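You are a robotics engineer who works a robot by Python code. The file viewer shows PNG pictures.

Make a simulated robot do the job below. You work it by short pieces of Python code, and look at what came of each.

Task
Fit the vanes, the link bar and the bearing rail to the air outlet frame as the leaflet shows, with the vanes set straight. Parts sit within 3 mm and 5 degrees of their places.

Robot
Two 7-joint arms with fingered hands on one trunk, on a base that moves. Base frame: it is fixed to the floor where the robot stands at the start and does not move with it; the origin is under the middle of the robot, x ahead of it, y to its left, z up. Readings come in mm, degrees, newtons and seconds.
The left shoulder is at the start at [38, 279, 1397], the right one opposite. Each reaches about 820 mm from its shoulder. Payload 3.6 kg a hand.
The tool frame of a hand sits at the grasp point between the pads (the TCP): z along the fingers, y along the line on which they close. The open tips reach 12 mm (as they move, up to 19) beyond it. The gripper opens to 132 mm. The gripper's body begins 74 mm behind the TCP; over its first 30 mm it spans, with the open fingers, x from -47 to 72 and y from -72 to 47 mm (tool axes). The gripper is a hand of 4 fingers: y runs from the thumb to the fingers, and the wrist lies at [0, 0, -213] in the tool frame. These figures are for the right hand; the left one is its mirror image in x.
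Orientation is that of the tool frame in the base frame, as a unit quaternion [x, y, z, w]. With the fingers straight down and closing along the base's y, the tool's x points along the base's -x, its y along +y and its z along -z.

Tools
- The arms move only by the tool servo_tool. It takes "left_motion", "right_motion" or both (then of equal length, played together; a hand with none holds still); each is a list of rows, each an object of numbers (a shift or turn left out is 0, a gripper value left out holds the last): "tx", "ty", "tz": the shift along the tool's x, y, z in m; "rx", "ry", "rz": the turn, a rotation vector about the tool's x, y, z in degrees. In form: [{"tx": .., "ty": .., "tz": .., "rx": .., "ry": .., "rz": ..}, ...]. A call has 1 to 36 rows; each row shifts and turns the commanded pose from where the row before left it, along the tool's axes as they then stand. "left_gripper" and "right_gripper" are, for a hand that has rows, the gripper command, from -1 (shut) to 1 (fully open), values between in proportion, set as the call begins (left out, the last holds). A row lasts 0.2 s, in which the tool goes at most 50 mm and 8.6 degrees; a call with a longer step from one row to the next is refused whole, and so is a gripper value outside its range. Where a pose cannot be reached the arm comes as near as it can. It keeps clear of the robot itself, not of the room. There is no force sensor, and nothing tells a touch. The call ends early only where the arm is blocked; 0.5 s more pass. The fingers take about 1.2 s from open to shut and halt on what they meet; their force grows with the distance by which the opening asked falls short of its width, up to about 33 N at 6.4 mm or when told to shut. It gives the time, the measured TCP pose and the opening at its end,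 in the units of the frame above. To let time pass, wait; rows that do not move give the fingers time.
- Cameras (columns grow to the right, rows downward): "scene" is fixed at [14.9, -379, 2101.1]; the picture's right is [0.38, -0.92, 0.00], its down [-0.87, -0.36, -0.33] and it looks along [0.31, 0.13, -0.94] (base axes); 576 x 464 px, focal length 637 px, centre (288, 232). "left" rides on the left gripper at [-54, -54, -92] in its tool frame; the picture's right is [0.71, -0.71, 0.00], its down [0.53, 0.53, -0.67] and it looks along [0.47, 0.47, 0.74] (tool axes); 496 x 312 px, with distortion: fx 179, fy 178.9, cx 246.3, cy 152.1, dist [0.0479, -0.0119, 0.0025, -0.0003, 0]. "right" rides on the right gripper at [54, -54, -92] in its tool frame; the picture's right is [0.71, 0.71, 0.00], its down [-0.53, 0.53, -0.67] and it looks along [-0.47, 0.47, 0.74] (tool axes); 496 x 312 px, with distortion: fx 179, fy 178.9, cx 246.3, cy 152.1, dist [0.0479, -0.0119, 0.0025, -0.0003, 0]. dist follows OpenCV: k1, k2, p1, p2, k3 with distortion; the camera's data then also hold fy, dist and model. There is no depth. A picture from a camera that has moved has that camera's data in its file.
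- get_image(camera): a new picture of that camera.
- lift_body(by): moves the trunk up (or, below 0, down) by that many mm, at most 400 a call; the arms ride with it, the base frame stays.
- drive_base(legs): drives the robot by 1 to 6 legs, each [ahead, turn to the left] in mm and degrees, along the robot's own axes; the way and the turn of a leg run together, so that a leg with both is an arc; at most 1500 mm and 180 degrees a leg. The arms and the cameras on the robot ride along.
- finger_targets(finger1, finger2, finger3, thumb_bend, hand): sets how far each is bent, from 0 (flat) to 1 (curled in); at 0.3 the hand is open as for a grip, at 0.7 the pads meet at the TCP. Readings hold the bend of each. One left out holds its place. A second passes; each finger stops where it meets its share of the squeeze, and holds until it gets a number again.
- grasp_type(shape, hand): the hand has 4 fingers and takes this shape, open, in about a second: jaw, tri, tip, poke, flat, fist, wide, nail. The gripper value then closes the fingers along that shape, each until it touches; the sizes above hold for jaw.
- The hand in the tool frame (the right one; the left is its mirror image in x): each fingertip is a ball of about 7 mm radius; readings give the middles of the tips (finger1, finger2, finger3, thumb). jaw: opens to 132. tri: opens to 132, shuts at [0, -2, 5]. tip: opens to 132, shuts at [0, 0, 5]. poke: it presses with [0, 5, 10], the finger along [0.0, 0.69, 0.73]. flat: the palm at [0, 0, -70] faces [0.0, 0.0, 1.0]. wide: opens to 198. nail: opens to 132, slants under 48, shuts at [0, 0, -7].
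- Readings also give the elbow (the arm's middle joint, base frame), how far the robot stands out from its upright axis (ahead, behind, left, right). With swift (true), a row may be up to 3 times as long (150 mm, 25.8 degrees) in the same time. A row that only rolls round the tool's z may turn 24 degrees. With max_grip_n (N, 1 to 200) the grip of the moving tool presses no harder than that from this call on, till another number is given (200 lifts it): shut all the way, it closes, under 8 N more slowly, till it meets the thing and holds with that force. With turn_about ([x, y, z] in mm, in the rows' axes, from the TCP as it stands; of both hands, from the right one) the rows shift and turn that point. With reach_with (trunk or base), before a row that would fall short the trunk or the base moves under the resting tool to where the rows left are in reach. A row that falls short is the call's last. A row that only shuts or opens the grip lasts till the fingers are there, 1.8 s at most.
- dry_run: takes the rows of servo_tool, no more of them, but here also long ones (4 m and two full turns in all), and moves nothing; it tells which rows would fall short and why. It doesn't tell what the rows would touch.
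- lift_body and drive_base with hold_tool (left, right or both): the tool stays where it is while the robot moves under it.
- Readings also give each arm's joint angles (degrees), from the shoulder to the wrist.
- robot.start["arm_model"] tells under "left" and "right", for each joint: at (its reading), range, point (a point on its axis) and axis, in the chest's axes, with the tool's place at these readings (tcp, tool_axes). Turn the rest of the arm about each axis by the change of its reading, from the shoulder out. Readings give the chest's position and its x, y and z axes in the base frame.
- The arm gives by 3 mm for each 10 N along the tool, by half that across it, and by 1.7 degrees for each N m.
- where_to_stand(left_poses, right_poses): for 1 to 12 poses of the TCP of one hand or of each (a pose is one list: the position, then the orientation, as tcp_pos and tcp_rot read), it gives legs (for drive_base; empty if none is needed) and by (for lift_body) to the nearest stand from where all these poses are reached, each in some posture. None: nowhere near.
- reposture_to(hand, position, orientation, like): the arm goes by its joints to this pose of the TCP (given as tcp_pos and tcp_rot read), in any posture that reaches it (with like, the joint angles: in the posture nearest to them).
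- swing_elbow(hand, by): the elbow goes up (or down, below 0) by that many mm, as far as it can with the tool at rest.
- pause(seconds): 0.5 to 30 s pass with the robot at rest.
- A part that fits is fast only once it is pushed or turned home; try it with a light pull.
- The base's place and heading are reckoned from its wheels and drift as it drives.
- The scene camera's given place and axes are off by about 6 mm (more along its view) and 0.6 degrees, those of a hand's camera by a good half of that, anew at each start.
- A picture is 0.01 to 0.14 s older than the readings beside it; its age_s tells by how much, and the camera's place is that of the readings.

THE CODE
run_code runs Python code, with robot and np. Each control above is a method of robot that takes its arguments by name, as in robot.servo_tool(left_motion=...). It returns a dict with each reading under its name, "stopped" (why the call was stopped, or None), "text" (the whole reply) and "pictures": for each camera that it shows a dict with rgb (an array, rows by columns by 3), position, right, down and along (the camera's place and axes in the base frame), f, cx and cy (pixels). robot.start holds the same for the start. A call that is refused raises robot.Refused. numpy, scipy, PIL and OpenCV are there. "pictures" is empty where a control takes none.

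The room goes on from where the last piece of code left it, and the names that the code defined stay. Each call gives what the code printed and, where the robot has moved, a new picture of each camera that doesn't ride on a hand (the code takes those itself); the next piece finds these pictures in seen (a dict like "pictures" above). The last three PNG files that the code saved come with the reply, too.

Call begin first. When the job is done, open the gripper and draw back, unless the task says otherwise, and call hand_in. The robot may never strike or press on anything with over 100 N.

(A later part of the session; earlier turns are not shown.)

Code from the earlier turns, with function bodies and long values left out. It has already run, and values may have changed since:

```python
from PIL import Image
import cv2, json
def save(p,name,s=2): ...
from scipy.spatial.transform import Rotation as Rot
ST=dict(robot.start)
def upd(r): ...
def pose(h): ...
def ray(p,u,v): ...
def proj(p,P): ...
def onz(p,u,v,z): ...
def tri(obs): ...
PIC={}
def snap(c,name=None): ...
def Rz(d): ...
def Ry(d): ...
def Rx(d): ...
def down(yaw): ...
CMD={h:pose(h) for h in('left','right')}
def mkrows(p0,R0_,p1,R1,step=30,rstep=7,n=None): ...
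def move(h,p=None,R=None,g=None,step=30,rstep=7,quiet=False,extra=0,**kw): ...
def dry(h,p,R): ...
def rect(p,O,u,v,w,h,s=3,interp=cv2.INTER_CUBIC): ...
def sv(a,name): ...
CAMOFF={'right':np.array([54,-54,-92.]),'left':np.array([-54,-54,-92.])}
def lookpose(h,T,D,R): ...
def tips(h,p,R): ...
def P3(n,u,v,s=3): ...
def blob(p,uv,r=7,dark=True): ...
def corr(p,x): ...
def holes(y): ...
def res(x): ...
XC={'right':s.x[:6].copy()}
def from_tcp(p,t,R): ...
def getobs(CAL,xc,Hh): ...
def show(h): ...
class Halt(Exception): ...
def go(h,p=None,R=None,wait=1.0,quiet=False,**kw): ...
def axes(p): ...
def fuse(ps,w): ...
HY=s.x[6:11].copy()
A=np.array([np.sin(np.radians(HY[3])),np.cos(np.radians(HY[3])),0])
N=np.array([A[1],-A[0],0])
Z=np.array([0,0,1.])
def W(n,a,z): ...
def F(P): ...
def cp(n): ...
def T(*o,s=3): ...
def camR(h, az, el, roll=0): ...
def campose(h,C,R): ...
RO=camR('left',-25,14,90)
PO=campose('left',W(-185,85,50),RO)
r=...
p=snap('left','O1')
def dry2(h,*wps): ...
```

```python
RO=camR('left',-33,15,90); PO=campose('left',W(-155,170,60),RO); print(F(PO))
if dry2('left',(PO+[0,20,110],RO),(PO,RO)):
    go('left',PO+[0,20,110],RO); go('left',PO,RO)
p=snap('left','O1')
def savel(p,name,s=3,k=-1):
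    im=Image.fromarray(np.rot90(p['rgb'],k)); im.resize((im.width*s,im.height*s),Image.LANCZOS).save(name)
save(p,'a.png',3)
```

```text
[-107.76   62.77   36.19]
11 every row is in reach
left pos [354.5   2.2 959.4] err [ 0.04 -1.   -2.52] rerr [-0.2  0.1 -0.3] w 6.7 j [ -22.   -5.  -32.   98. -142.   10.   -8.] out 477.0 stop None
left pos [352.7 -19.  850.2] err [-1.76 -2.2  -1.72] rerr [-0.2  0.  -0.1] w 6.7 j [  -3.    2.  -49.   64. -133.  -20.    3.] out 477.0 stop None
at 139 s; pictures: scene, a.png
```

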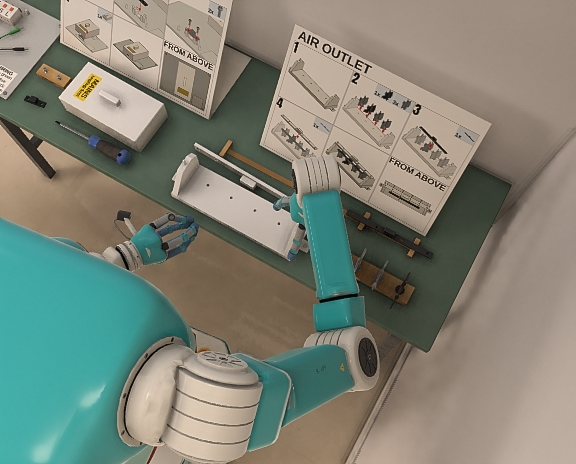

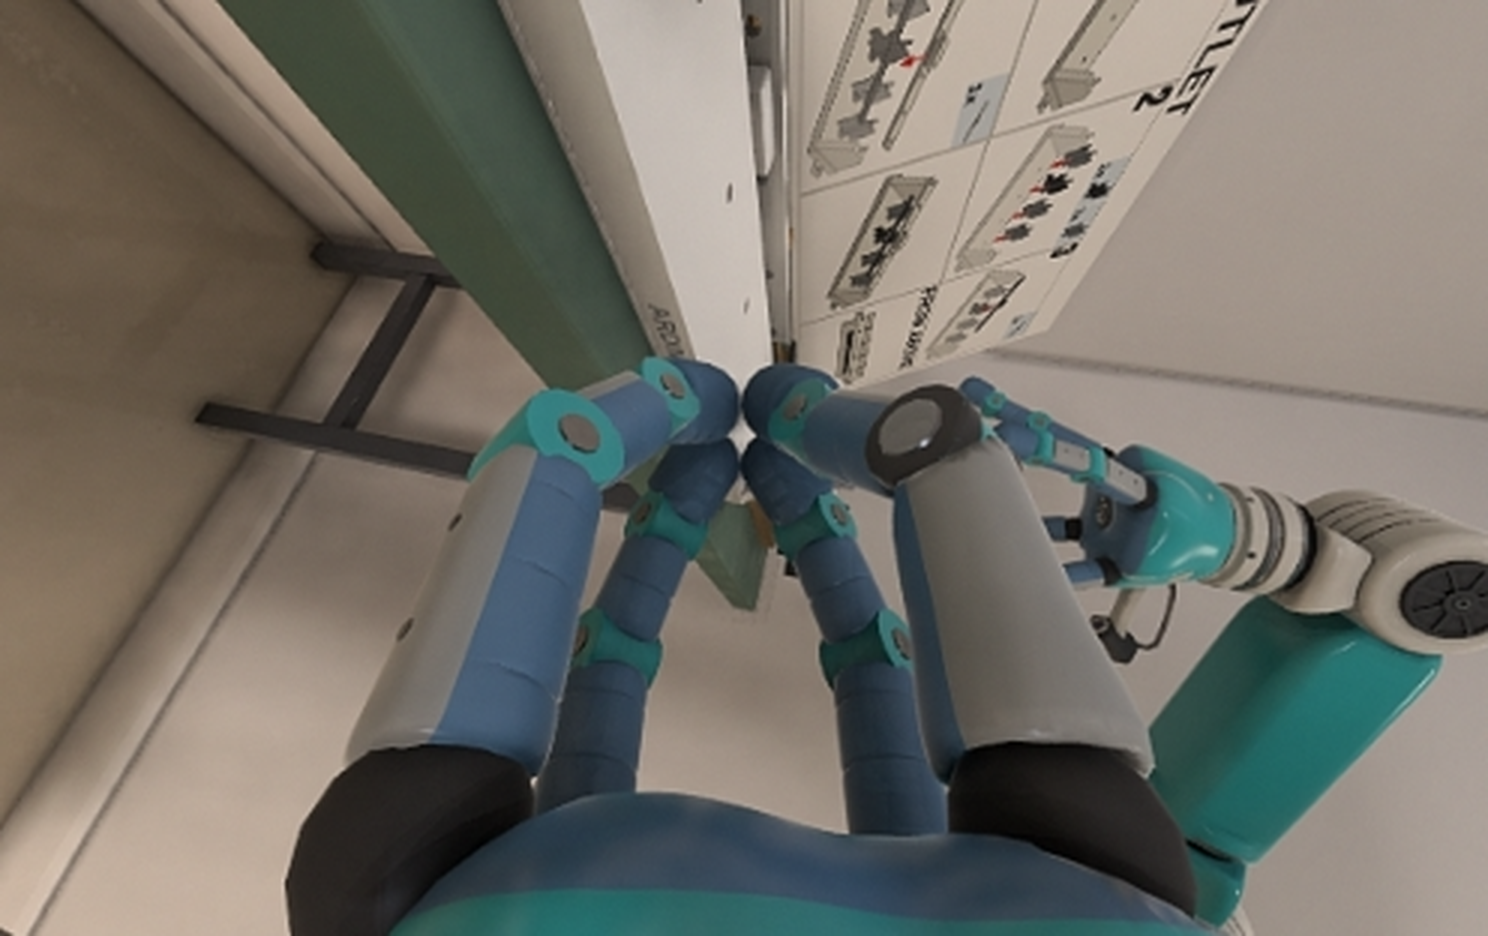

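```python
def view(p,Tg,w=100,h=100,s=8,up=Z):
    q=cp(p) ; d=np.array(Tg)-q['position']; d/=np.linalg.norm(d)
    u=np.cross(d,up); u/=np.linalg.norm(u); v=np.cross(d,u)
    o=np.array(Tg)-u*w/2-v*h/2
    img=rect(q,o,u,v,w,h,s)
    vc=dict(position=q['position'],right=u,down=v,along=d,f=np.linalg.norm(np.array(Tg)-q['position'])*s,cx=w*s/2-.5,cy=h*s/2-.5,rgb=img)
    return vc
XC['left']=np.zeros(6)
def gam(a,g=0.7): return (255*(a/255.)**g).astype(np.uint8)
YAW=-HY[3]
VV=[]
for i,(yaw,P,ry) in enumerate([(-142,W(-3,-215,100),0),(-97,W(-10,-230,100),0),(-52.45,W(-10,-230,100),0),(-7.45,W(-10,-230,100),0)]):
    go('right',P+[0,0,25] if i==0 else P,down(yaw))
    if i==0: go('right',P)
    p=snap('right','G%d'%i); VV.append(view(p,W(-3,-230,35),110,100,6))
sv(gam(np.vstack([np.hstack([v['rgb'] for v in VV[:2]]),np.hstack([v['rgb'] for v in VV[2:]])]),0.8),'a.png')
```

```text
right pos [ 421.8 -303.8  941.8] err [-0.51  2.01  1.07] rerr [ 0.3 -0.  -0.1] w 132.0 j [  16.    3.    7.   92.    2. -108.   50.] out 373.0 stop None
right pos [ 422.4 -306.3  916. ] err [ 0.09 -0.49  0.27] rerr [ 0.3 -0.  -0.1] w 132.0 j [  16.    3.    7.   88.    2. -103.   50.] out 373.0 stop None
right pos [ 411.8 -320.1  916.4] err [-1.62 -0.32  0.67] rerr [ 0.2 -0.2 -0.1] w 132.0 j [  13.   13.   -3.   90.   15. -102.   14.] out 407.0 stop None
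right pos [ 413.8 -318.6  915.5] err [ 0.38  1.18 -0.23] rerr [ 0.3 -0.3 -0.1] w 132.0 j [ 15.  23. -14.  90.  26. -98. -20.] out 463.0 stop None
right pos [ 412.9 -319.9  916.1] err [-0.52 -0.12  0.37] rerr [ 0.   0.1 -0.1] w 132.0 j [ 18.  31. -23.  90.  36. -94. -57.] out 504.0 stop None
at 161 s; pictures: scene, a.png
```

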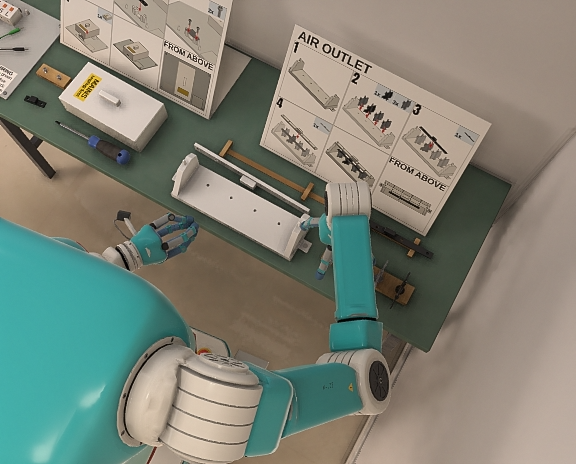

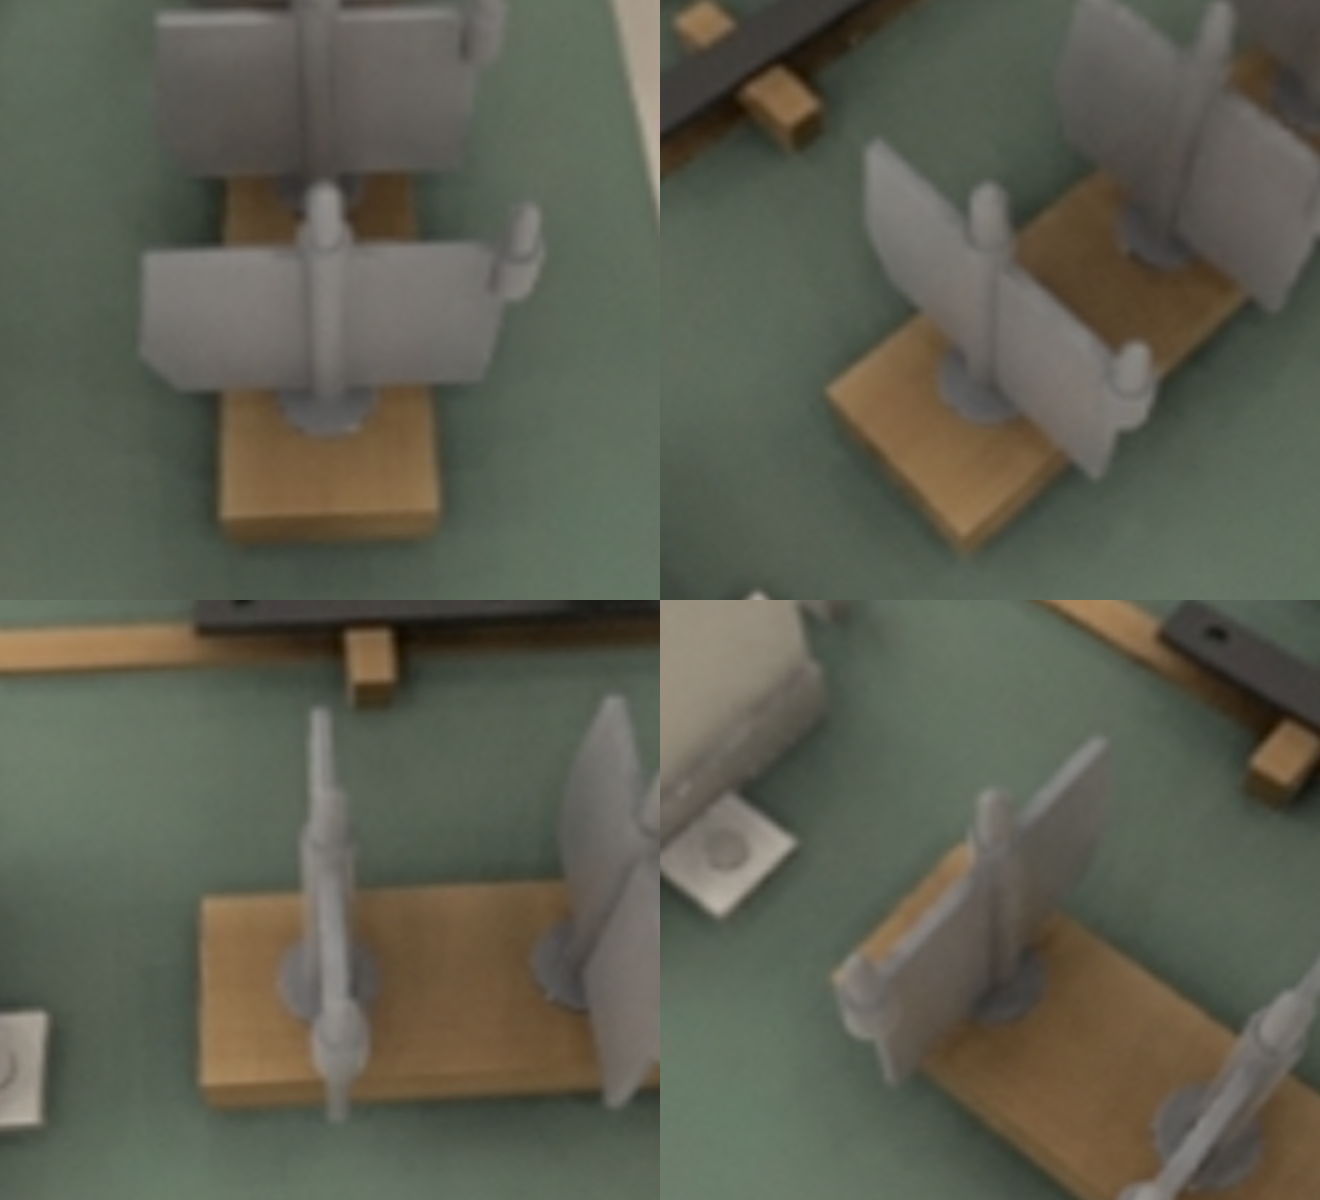

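```python
def TV(VV,*o,w=660,h=600,nc=2):
    obs=[]
    for u,v in o:
        i=int(u//w)+nc*int(v//h); obs.append((VV[i],u%w,v%h))
    X,e=tri(obs); return F(X),e
print('pin tip',TV(VV,(324,188),(988,188),(327,793),(994,793)))
print('shoulder centre',TV(VV,(324,235),(989,237),(328,840),(996,840)))
print('crank tip',TV(VV,(529,208),(1137,346),(860,964)))
print('crank shoulder',TV(VV,(523,247),(1131,382),(865,998)))
print('rear top',TV(VV,(145,256),(873,143),(320,709),(1100,739)))
print('front bottom',TV(VV,(484,379),(1097,478),(338,1118),(895,1083)))
print('collar',TV(VV,(326,402),(985,384),(327,980),(1003,983)))
print('holder corner far',TV(VV,(222,516),(828,390),(202,900),(965,843)))
print('holder corner near',TV(VV,(438,511),(962,534),(201,1085),(830,977)))
print('holder corner near bottom',TV(VV,(437,536),(967,553),(210,1110)))
print('link corner', TV(VV,(197,625),(1160,622)))
# plane view of blade
q=cp('G0'); img=rect(q,W(45,-229.5,80),-N,-Z,100,90,8)
for k in range(0,100,10): cv2.line(img,(k*8+40,0),(k*8+40,12),(255,0,0),1)
for k in range(0,90,10): cv2.line(img,(0,k*8),(12,k*8),(255,0,0),1)
sv(gam(img),'a.png')
```

```text
pin tip (array([  -2.29, -230.09,   66.51]), [0.14, 0.58, 0.61, 0.12])
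shoulder centre (array([  -2.29, -230.31,   53.65]), [0.19, 0.23, 0.65, 0.31])
crank tip (array([ -32.02, -230.57,   59.93]), [0.64, 0.41, 0.25])
crank shoulder (array([ -32.76, -230.57,   49.1 ]), [0.59, 0.31, 0.31])
rear top (array([  25.42, -230.22,   49.79]), [0.16, 0.33, 0.27, 0.05])
front bottom (array([ -31.54, -229.95,    4.43]), [1.14, 0.17, 0.38, 0.84])
collar (array([  -1.05, -230.19,   -4.04]), [1.42, 0.31, 0.85, 1.32])
holder corner far (array([  17.72, -205.69,   -0.52]), [0.23, 0.42, 0.69, 0.7])
holder corner near (array([ -21.92, -205.2 ,    0.3 ]), [0.33, 0.71, 0.36, 0.1])
holder corner near bottom (array([ -22.56, -205.4 ,  -13.31]), [0.86, 1.07, 0.26])
link corner (array([  91.91, -203.77,    0.19]), [0.99, 0.99])
at 161 s; pictures: a.png
```

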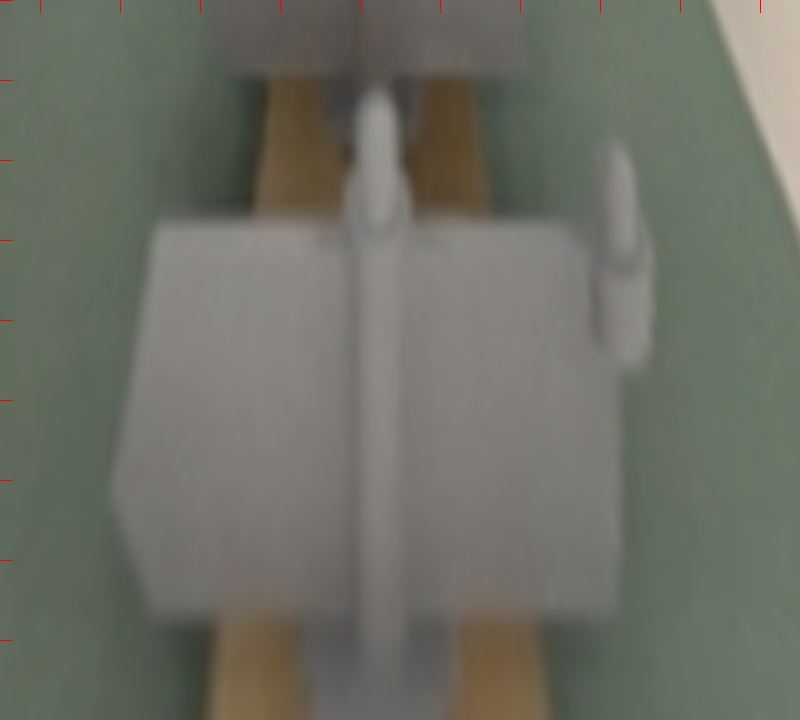

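```python
p_,R_=CMD['right']; CMD['right']=(p_+[-0.4,0.6,0.1],Rx(0.2)@Rz(-0.1)@R_)
ERR=[]
def g_of(w): return -1+2*w/132
RG=down(YAW-45)
def gf(n,a,z,R=None,**kw):
    r=go('right',W(n,a,z),R,quiet=True,**kw); p,Rm=pose('right')
    e=np.degrees(Rot.from_matrix(Rm@CMD['right'][1].T).as_rotvec())
    print('R at',F(p),'err',F(p)-[n,a,z],'rerr',np.round(e,1),'w',ST['right_gripper_width'],'out',ST['stands out'][3],'j6',ST['right_joint angles'][5]); return r
gf(-2.2,-230.2,100,RG,g=g_of(34))
gf(-2.2,-230.2,70)
gf(-2.2,-230.2,45,step=12)
print(ST['right_fingertips'])
p=snap('right','H0'); save(p,'a.png',3)
def circ(c,r,n=24,u=None,v=None):
    u=N if u is None else u; v=A if v is None else v
    t=np.linspace(0,2*np.pi,n+1); return np.array(c)+r*np.outer(np.cos(t),u)+r*np.outer(np.sin(t),v)
def drawl(vc,pts,col=(255,0,0),img=None):
    img=vc['rgb'] if img is None else img
    uv=proj(vc,pts); cv2.polylines(img,[np.round(uv*16).astype(np.int32)],False,col,1,cv2.LINE_AA,4)
def vane_lines(B,R=None):
    R=np.stack([N,A,Z],1) if R is None else R
    e1,e2,e3=R.T
    L=[circ([0,0,1.5],9,u=[1,0,0],v=[0,1,0]),circ([0,0,54],4,u=[1,0,0],v=[0,1,0]),circ([-30,0,49],4,u=[1,0,0],v=[0,1,0]),
       np.array([[0,0,54],[0,0,66.5]]),np.array([[-30,0,49],[-30,0,60]]),np.array([[-30,0,4],[28,0,4],[33,0,18],[27.5,0,50],[-26,0,50]]),np.array([[-30,0,4],[-30,0,40]])]
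    return [B+l@R.T for l in L]
vc=view(p,W(-2,-230,35),100,110,9); vc['rgb']=gam(vc['rgb'])
for l in vane_lines(W(-2.2,-230.2,0)): drawl(vc,l)
t,R=p['tcp']
for f in ST['right_fingertips']:
    c=t+R@np.array(f); drawl(vc,circ(c,7,u=vc['right'],v=vc['down']),(0,255,0))
sv(vc['rgb'],'b.png')
```

```text
R at [  -3.02 -230.32   99.97] err [-0.82 -0.12 -0.03] rerr [ 0.2 -0.1 -0. ] w 33.8 out 462.0 j6 -98.0
R at [  -2.7  -231.19   71.37] err [-0.5  -0.99  1.37] rerr [ 0.2 -0.1 -0. ] w 33.8 out 456.0 j6 -92.7
R at [  -3.79 -228.3    46.47] err [-1.59  1.9   1.47] rerr [ 0.2 -0.1 -0. ] w 33.8 out 450.0 j6 -88.1
[[22.9, -0.1, 4.3], [-0.6, 24.1, 5.4], [-23.0, -0.7, 5.0], [0.3, -23.9, 4.9]]
at 169 s; pictures: scene, a.png, b.png
```

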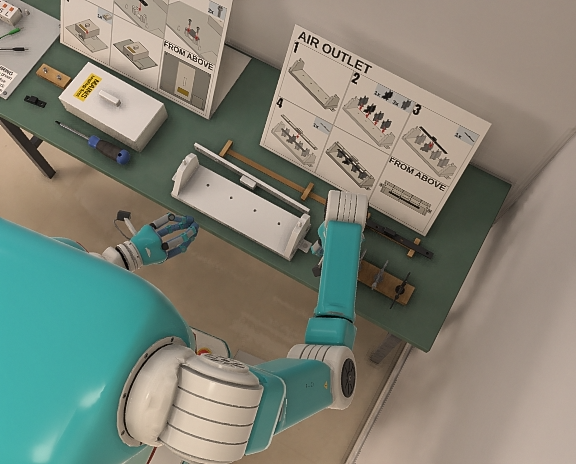

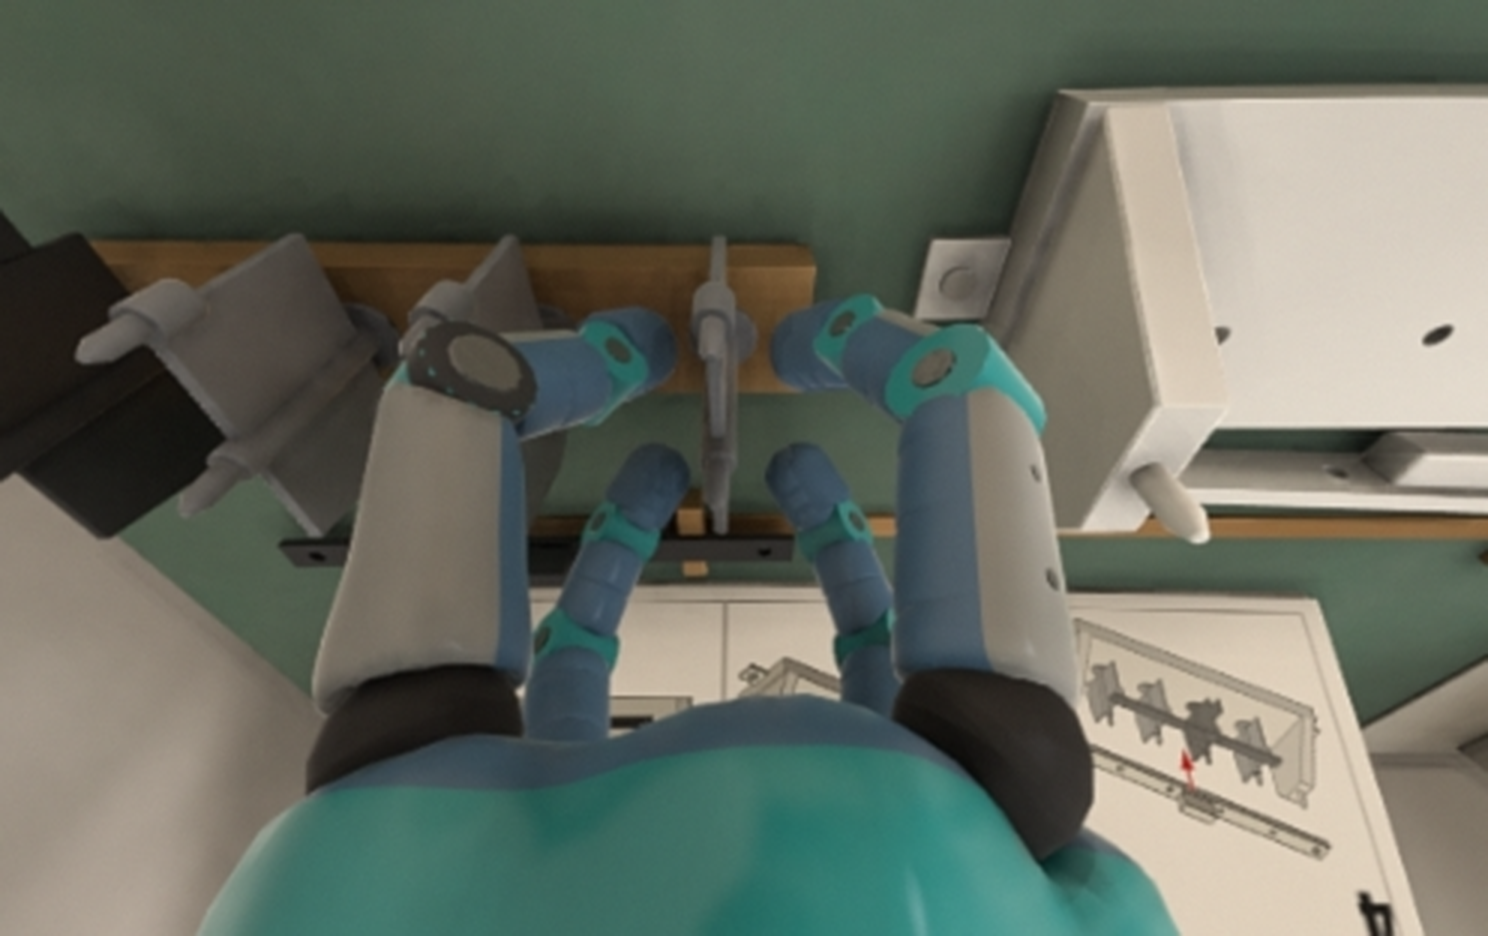

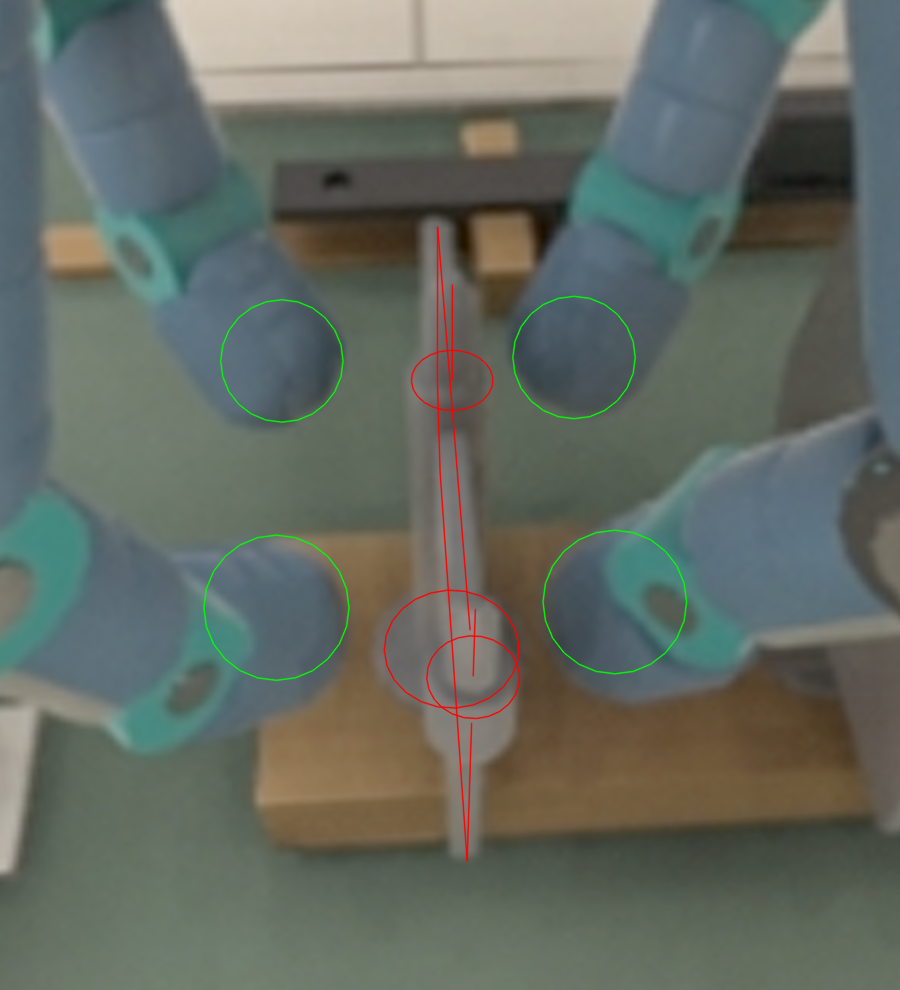

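```python
def vshow(B,name='b.png',Tg=None,R=None,cam='right',w=100,h=110,s=8,key=None,tipsdraw=True):
    p=snap(cam,key); vc=view(p,B+[0,0,35] if Tg is None else Tg,w,h,s); vc['rgb']=gam(vc['rgb'])
    for l in vane_lines(B,R): drawl(vc,l)
    if tipsdraw:
        t,Rm=pose('right')
        for f in ST['right_fingertips']:
            c=t+Rm@np.array(f); drawl(vc,circ(c,7,u=vc['right'],v=vc['down']),(0,255,0))
    if name: sv(vc['rgb'],name)
    return vc
gf(-1.5,-231.7,45)
vshow(W(-2.2,-230.2,0),'a.png')
gf(-1.5,-231.7,45,g=g_of(20))
print(ST['right_fingertips'])
vc=vshow(W(-2.2,-230.2,0),'b.png',key='H1')
```

```text
R at [  -2.9  -232.02   45.37] err [-1.4  -0.32  0.37] rerr [ 0.2 -0.1 -0. ] w 33.8 out 451.0 j6 -88.1
R at [  -2.9  -232.02   45.37] err [-1.4  -0.32  0.37] rerr [ 0.2 -0.1 -0. ] w 20.2 out 451.0 j6 -88.1
[[16.9, -0.3, 5.2], [-0.7, 17.3, 4.6], [-17.1, 0.3, 4.9], [0.1, -17.1, 5.7]]
at 173 s; pictures: scene, a.png, b.png
```

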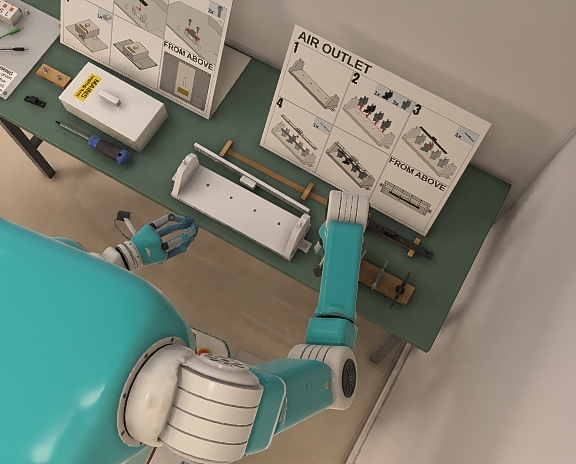

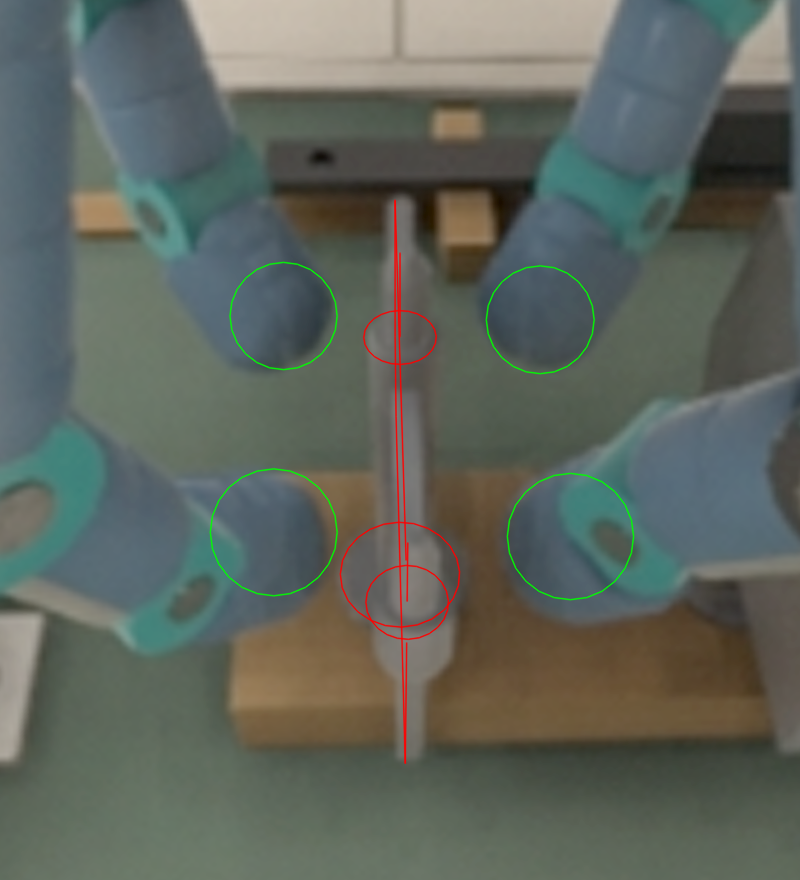

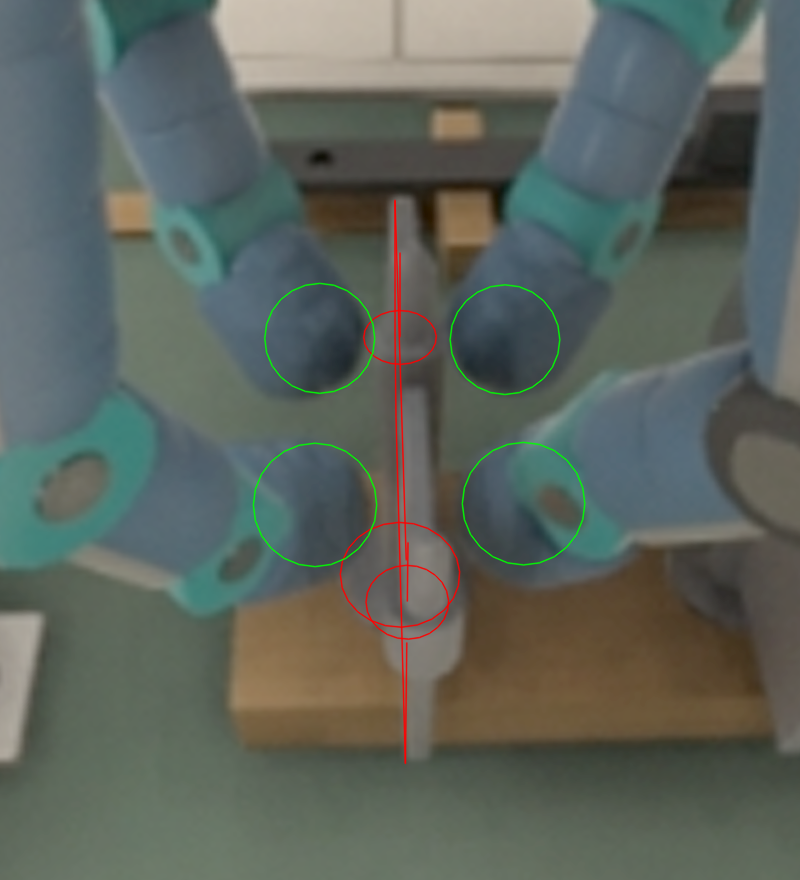

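```python
r=gf(-1.5,-231.7,45,g=-1,max_grip_n=15,extra=3)
print(ST['right_fingertips'],ST['right_bend'])
vc=vshow(W(-2.2,-230.2,0),'a.png',key='H2')
```

```text
R at [  -2.91 -231.92   45.37] err [-1.41 -0.22  0.37] rerr [ 0.2 -0.1 -0. ] w 5.7 out 451.0 j6 -88.1
[[7.3, 0.0, 4.8], [-0.4, 7.8, 5.2], [-8.8, -0.5, 4.0], [0.1, -7.3, 3.7]] [0.7, 0.69, 0.7, 0.68]
at 175 s; pictures: scene, a.png
```

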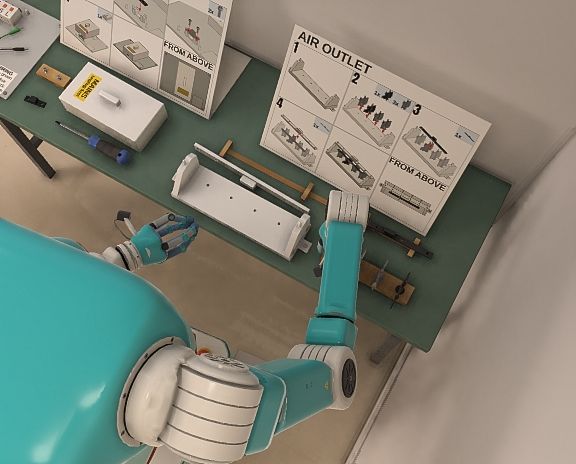

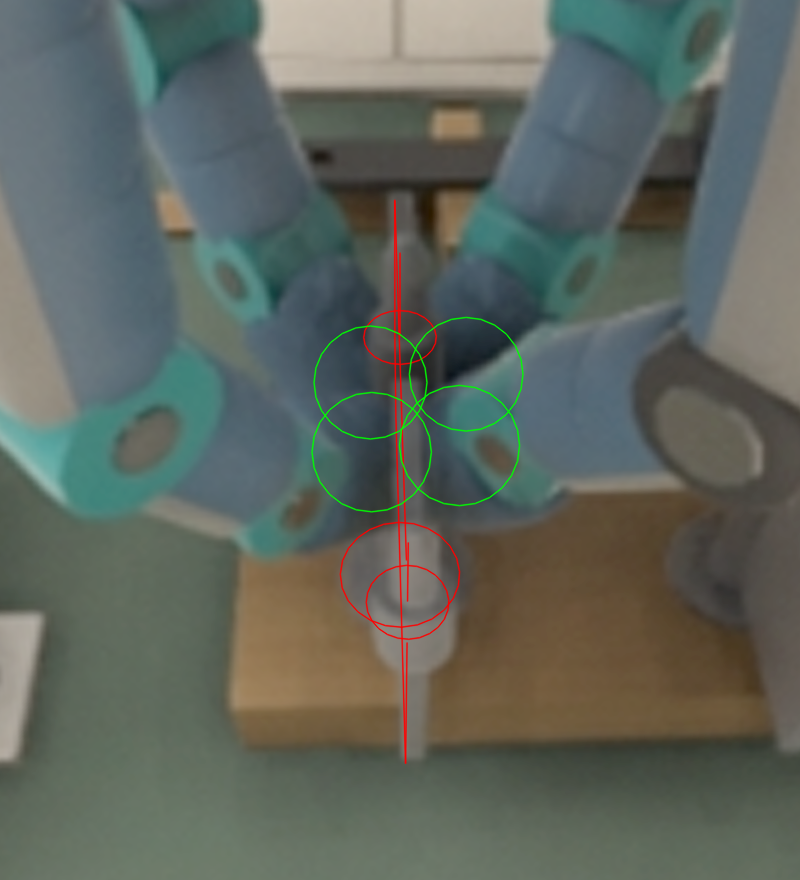

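```python
gf(-1.5,-231.7,60,step=4)
v1=vshow(W(-2.2,-230.2,15),None,key='H3',tipsdraw=False)
gf(-1.5,-231.7,150,step=20)
v2=vshow(W(-2.2,-230.2,105),None,key='H4',tipsdraw=False)
sv(np.hstack([v1['rgb'],v2['rgb']]),'a.png'); print(ST['right_fingertips'])
```

```text
R at [  -2.16 -231.52   59.57] err [-0.66  0.18 -0.43] rerr [ 0.2 -0.1 -0. ] w 5.7 out 455.0 j6 -90.7
R at [  -1.4  -231.92  151.07] err [ 0.1  -0.22  1.07] rerr [ 0.2 -0.1 -0. ] w 5.6 out 468.0 j6 -106.8
[[7.3, 0.0, 4.8], [-0.4, 7.8, 5.2], [-8.8, -0.5, 4.0], [0.1, -7.3, 3.7]]
at 181 s; pictures: scene, a.png
```

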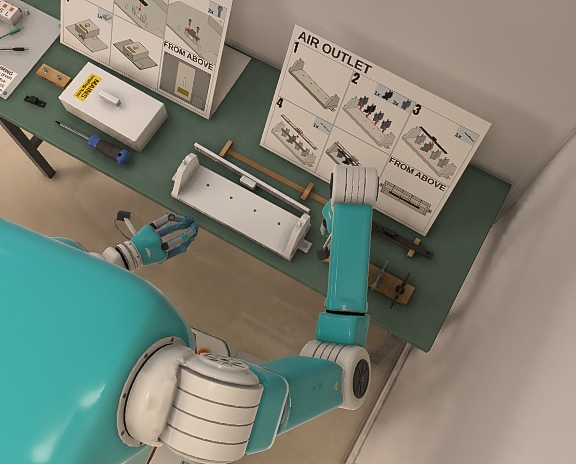

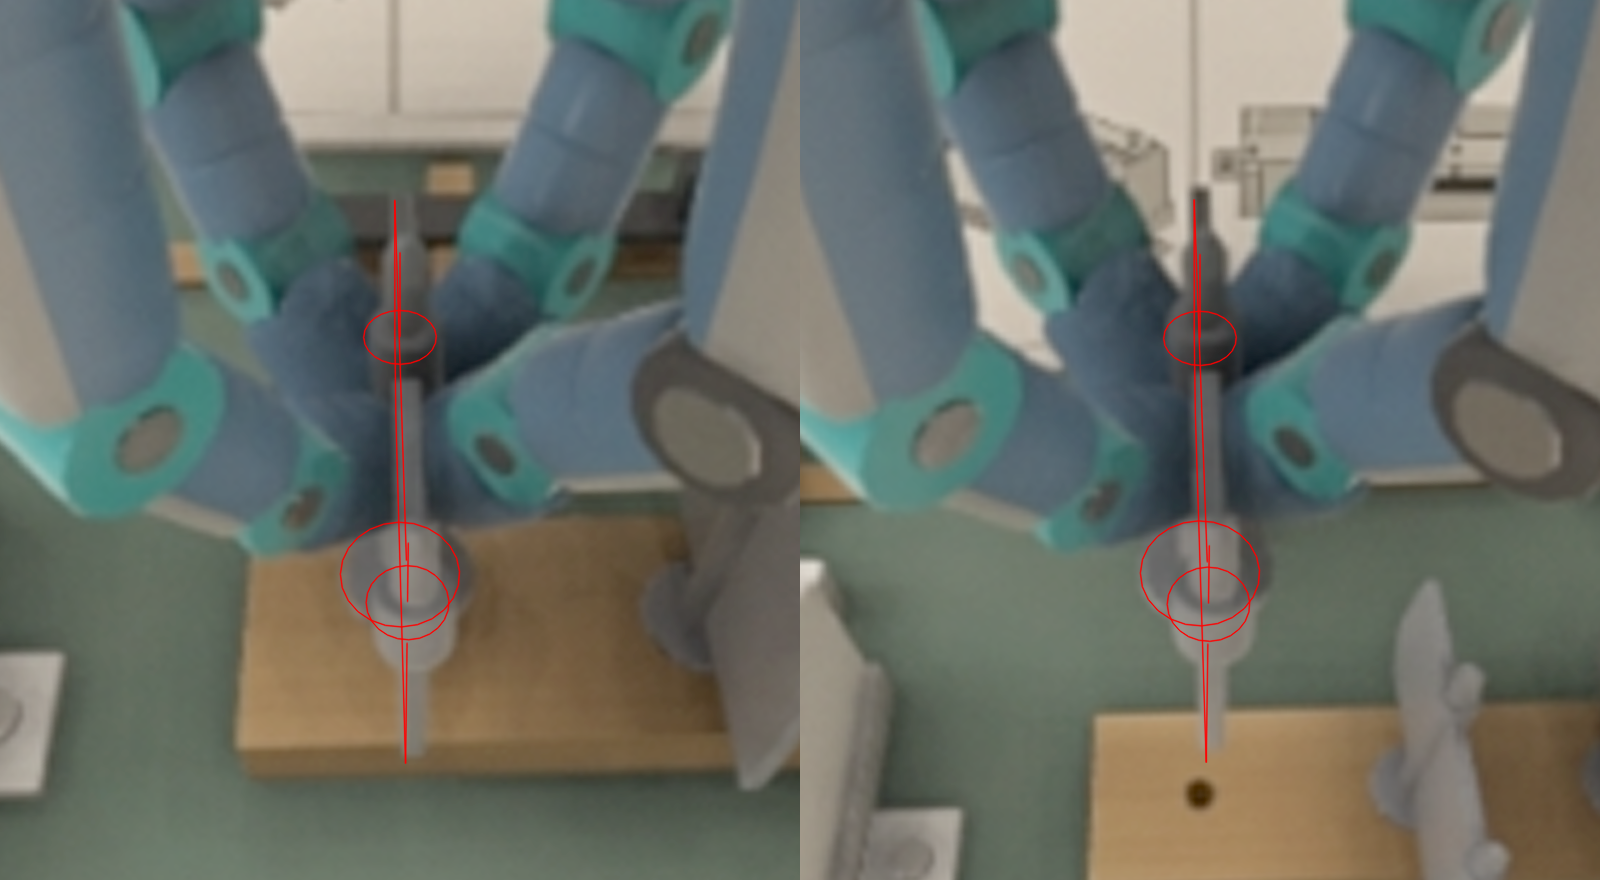

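```python
gf(0.7,88.5,150,step=25)
gf(0.7,88.5,72,step=15)
v1=vshow(W(0,90,27),None,key='I0',tipsdraw=False)
v2=vshow(W(0,90,27),None,cam='left',key='I1',tipsdraw=False,Tg=W(0,90,45))
sv(np.hstack([v1['rgb'],v2['rgb']]),'a.png'); save(PIC['I1'],'b.png',3)
```

```text
R at [  1.86  87.8  151.27] err [ 1.16 -0.7   1.27] rerr [ 0.2 -0.1 -0. ] w 5.7 out 355.0 j6 -96.8
R at [ 0.31 88.1  73.77] err [-0.39 -0.4   1.77] rerr [-0.1 -0.1 -0.2] w 5.7 out 356.0 j6 -78.0
at 191 s; pictures: scene, a.png, b.png
```

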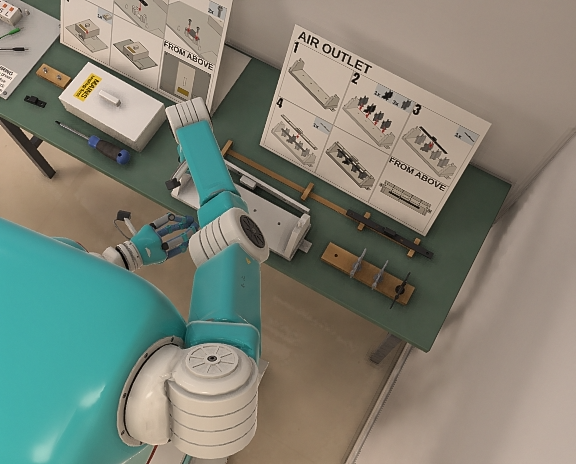

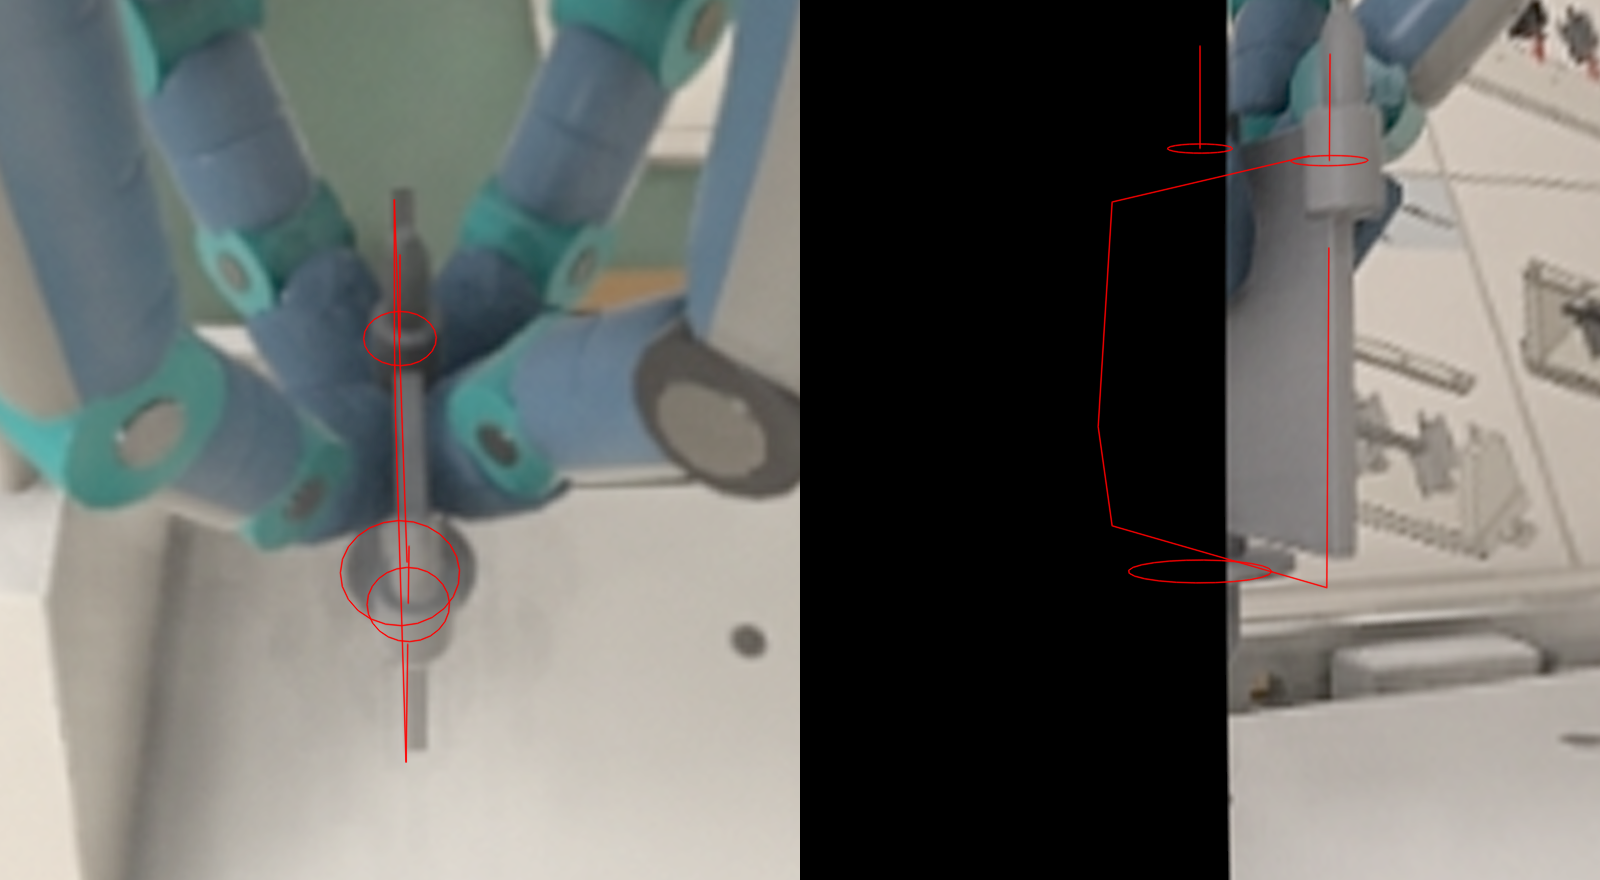

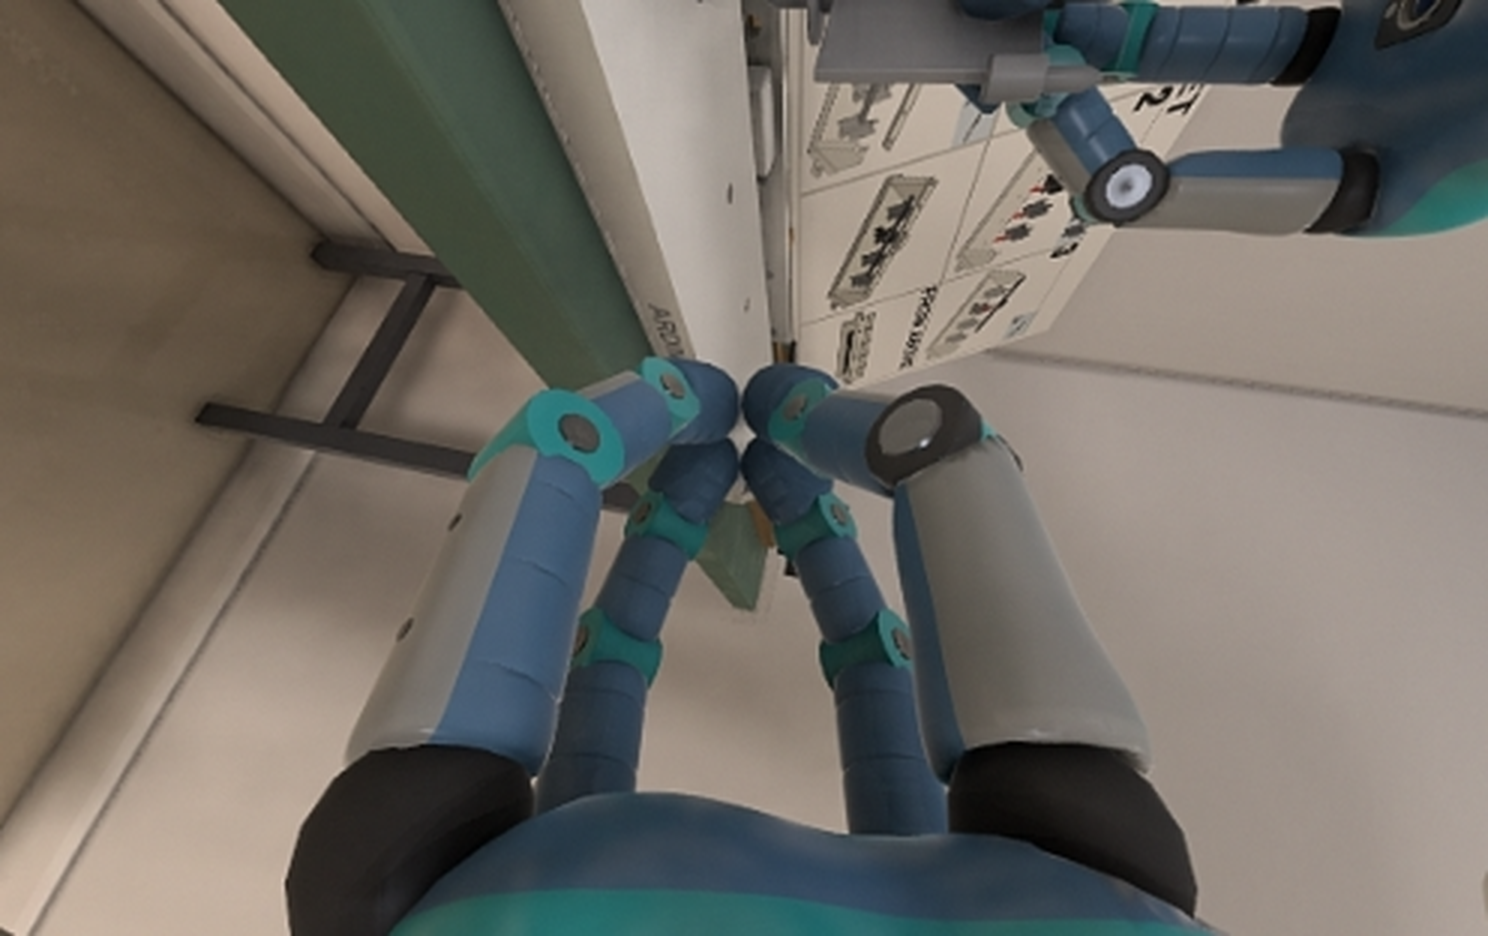

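```python
RO=camR('left',-20,15,90); PO=campose('left',W(-165,175,52),RO); print(F(PO))
if dry2('left',(PO,RO)): go('left',PO,RO)
v2=vshow(W(0,90,27),None,cam='left',key='I1',tipsdraw=False,Tg=W(0,85,42),w=130,h=120,s=8)
for c in holes(HY): drawl(v2,circ(c,3),(0,255,0))
sv(v2['rgb'],'a.png'); save(PIC['I1'],'b.png',3)
```

```text
[-94.85  81.15  28.19]
1 every row is in reach
left pos [367.8  -2.1 840.8] err [-1.84 -1.85 -3.12] rerr [-0.3  0.1 -0.2] w 6.7 j [  -5.   -6.  -42.   57. -131.  -28.   -3.] out 356.0 stop None
at 193 s; pictures: scene, a.png, b.png
```

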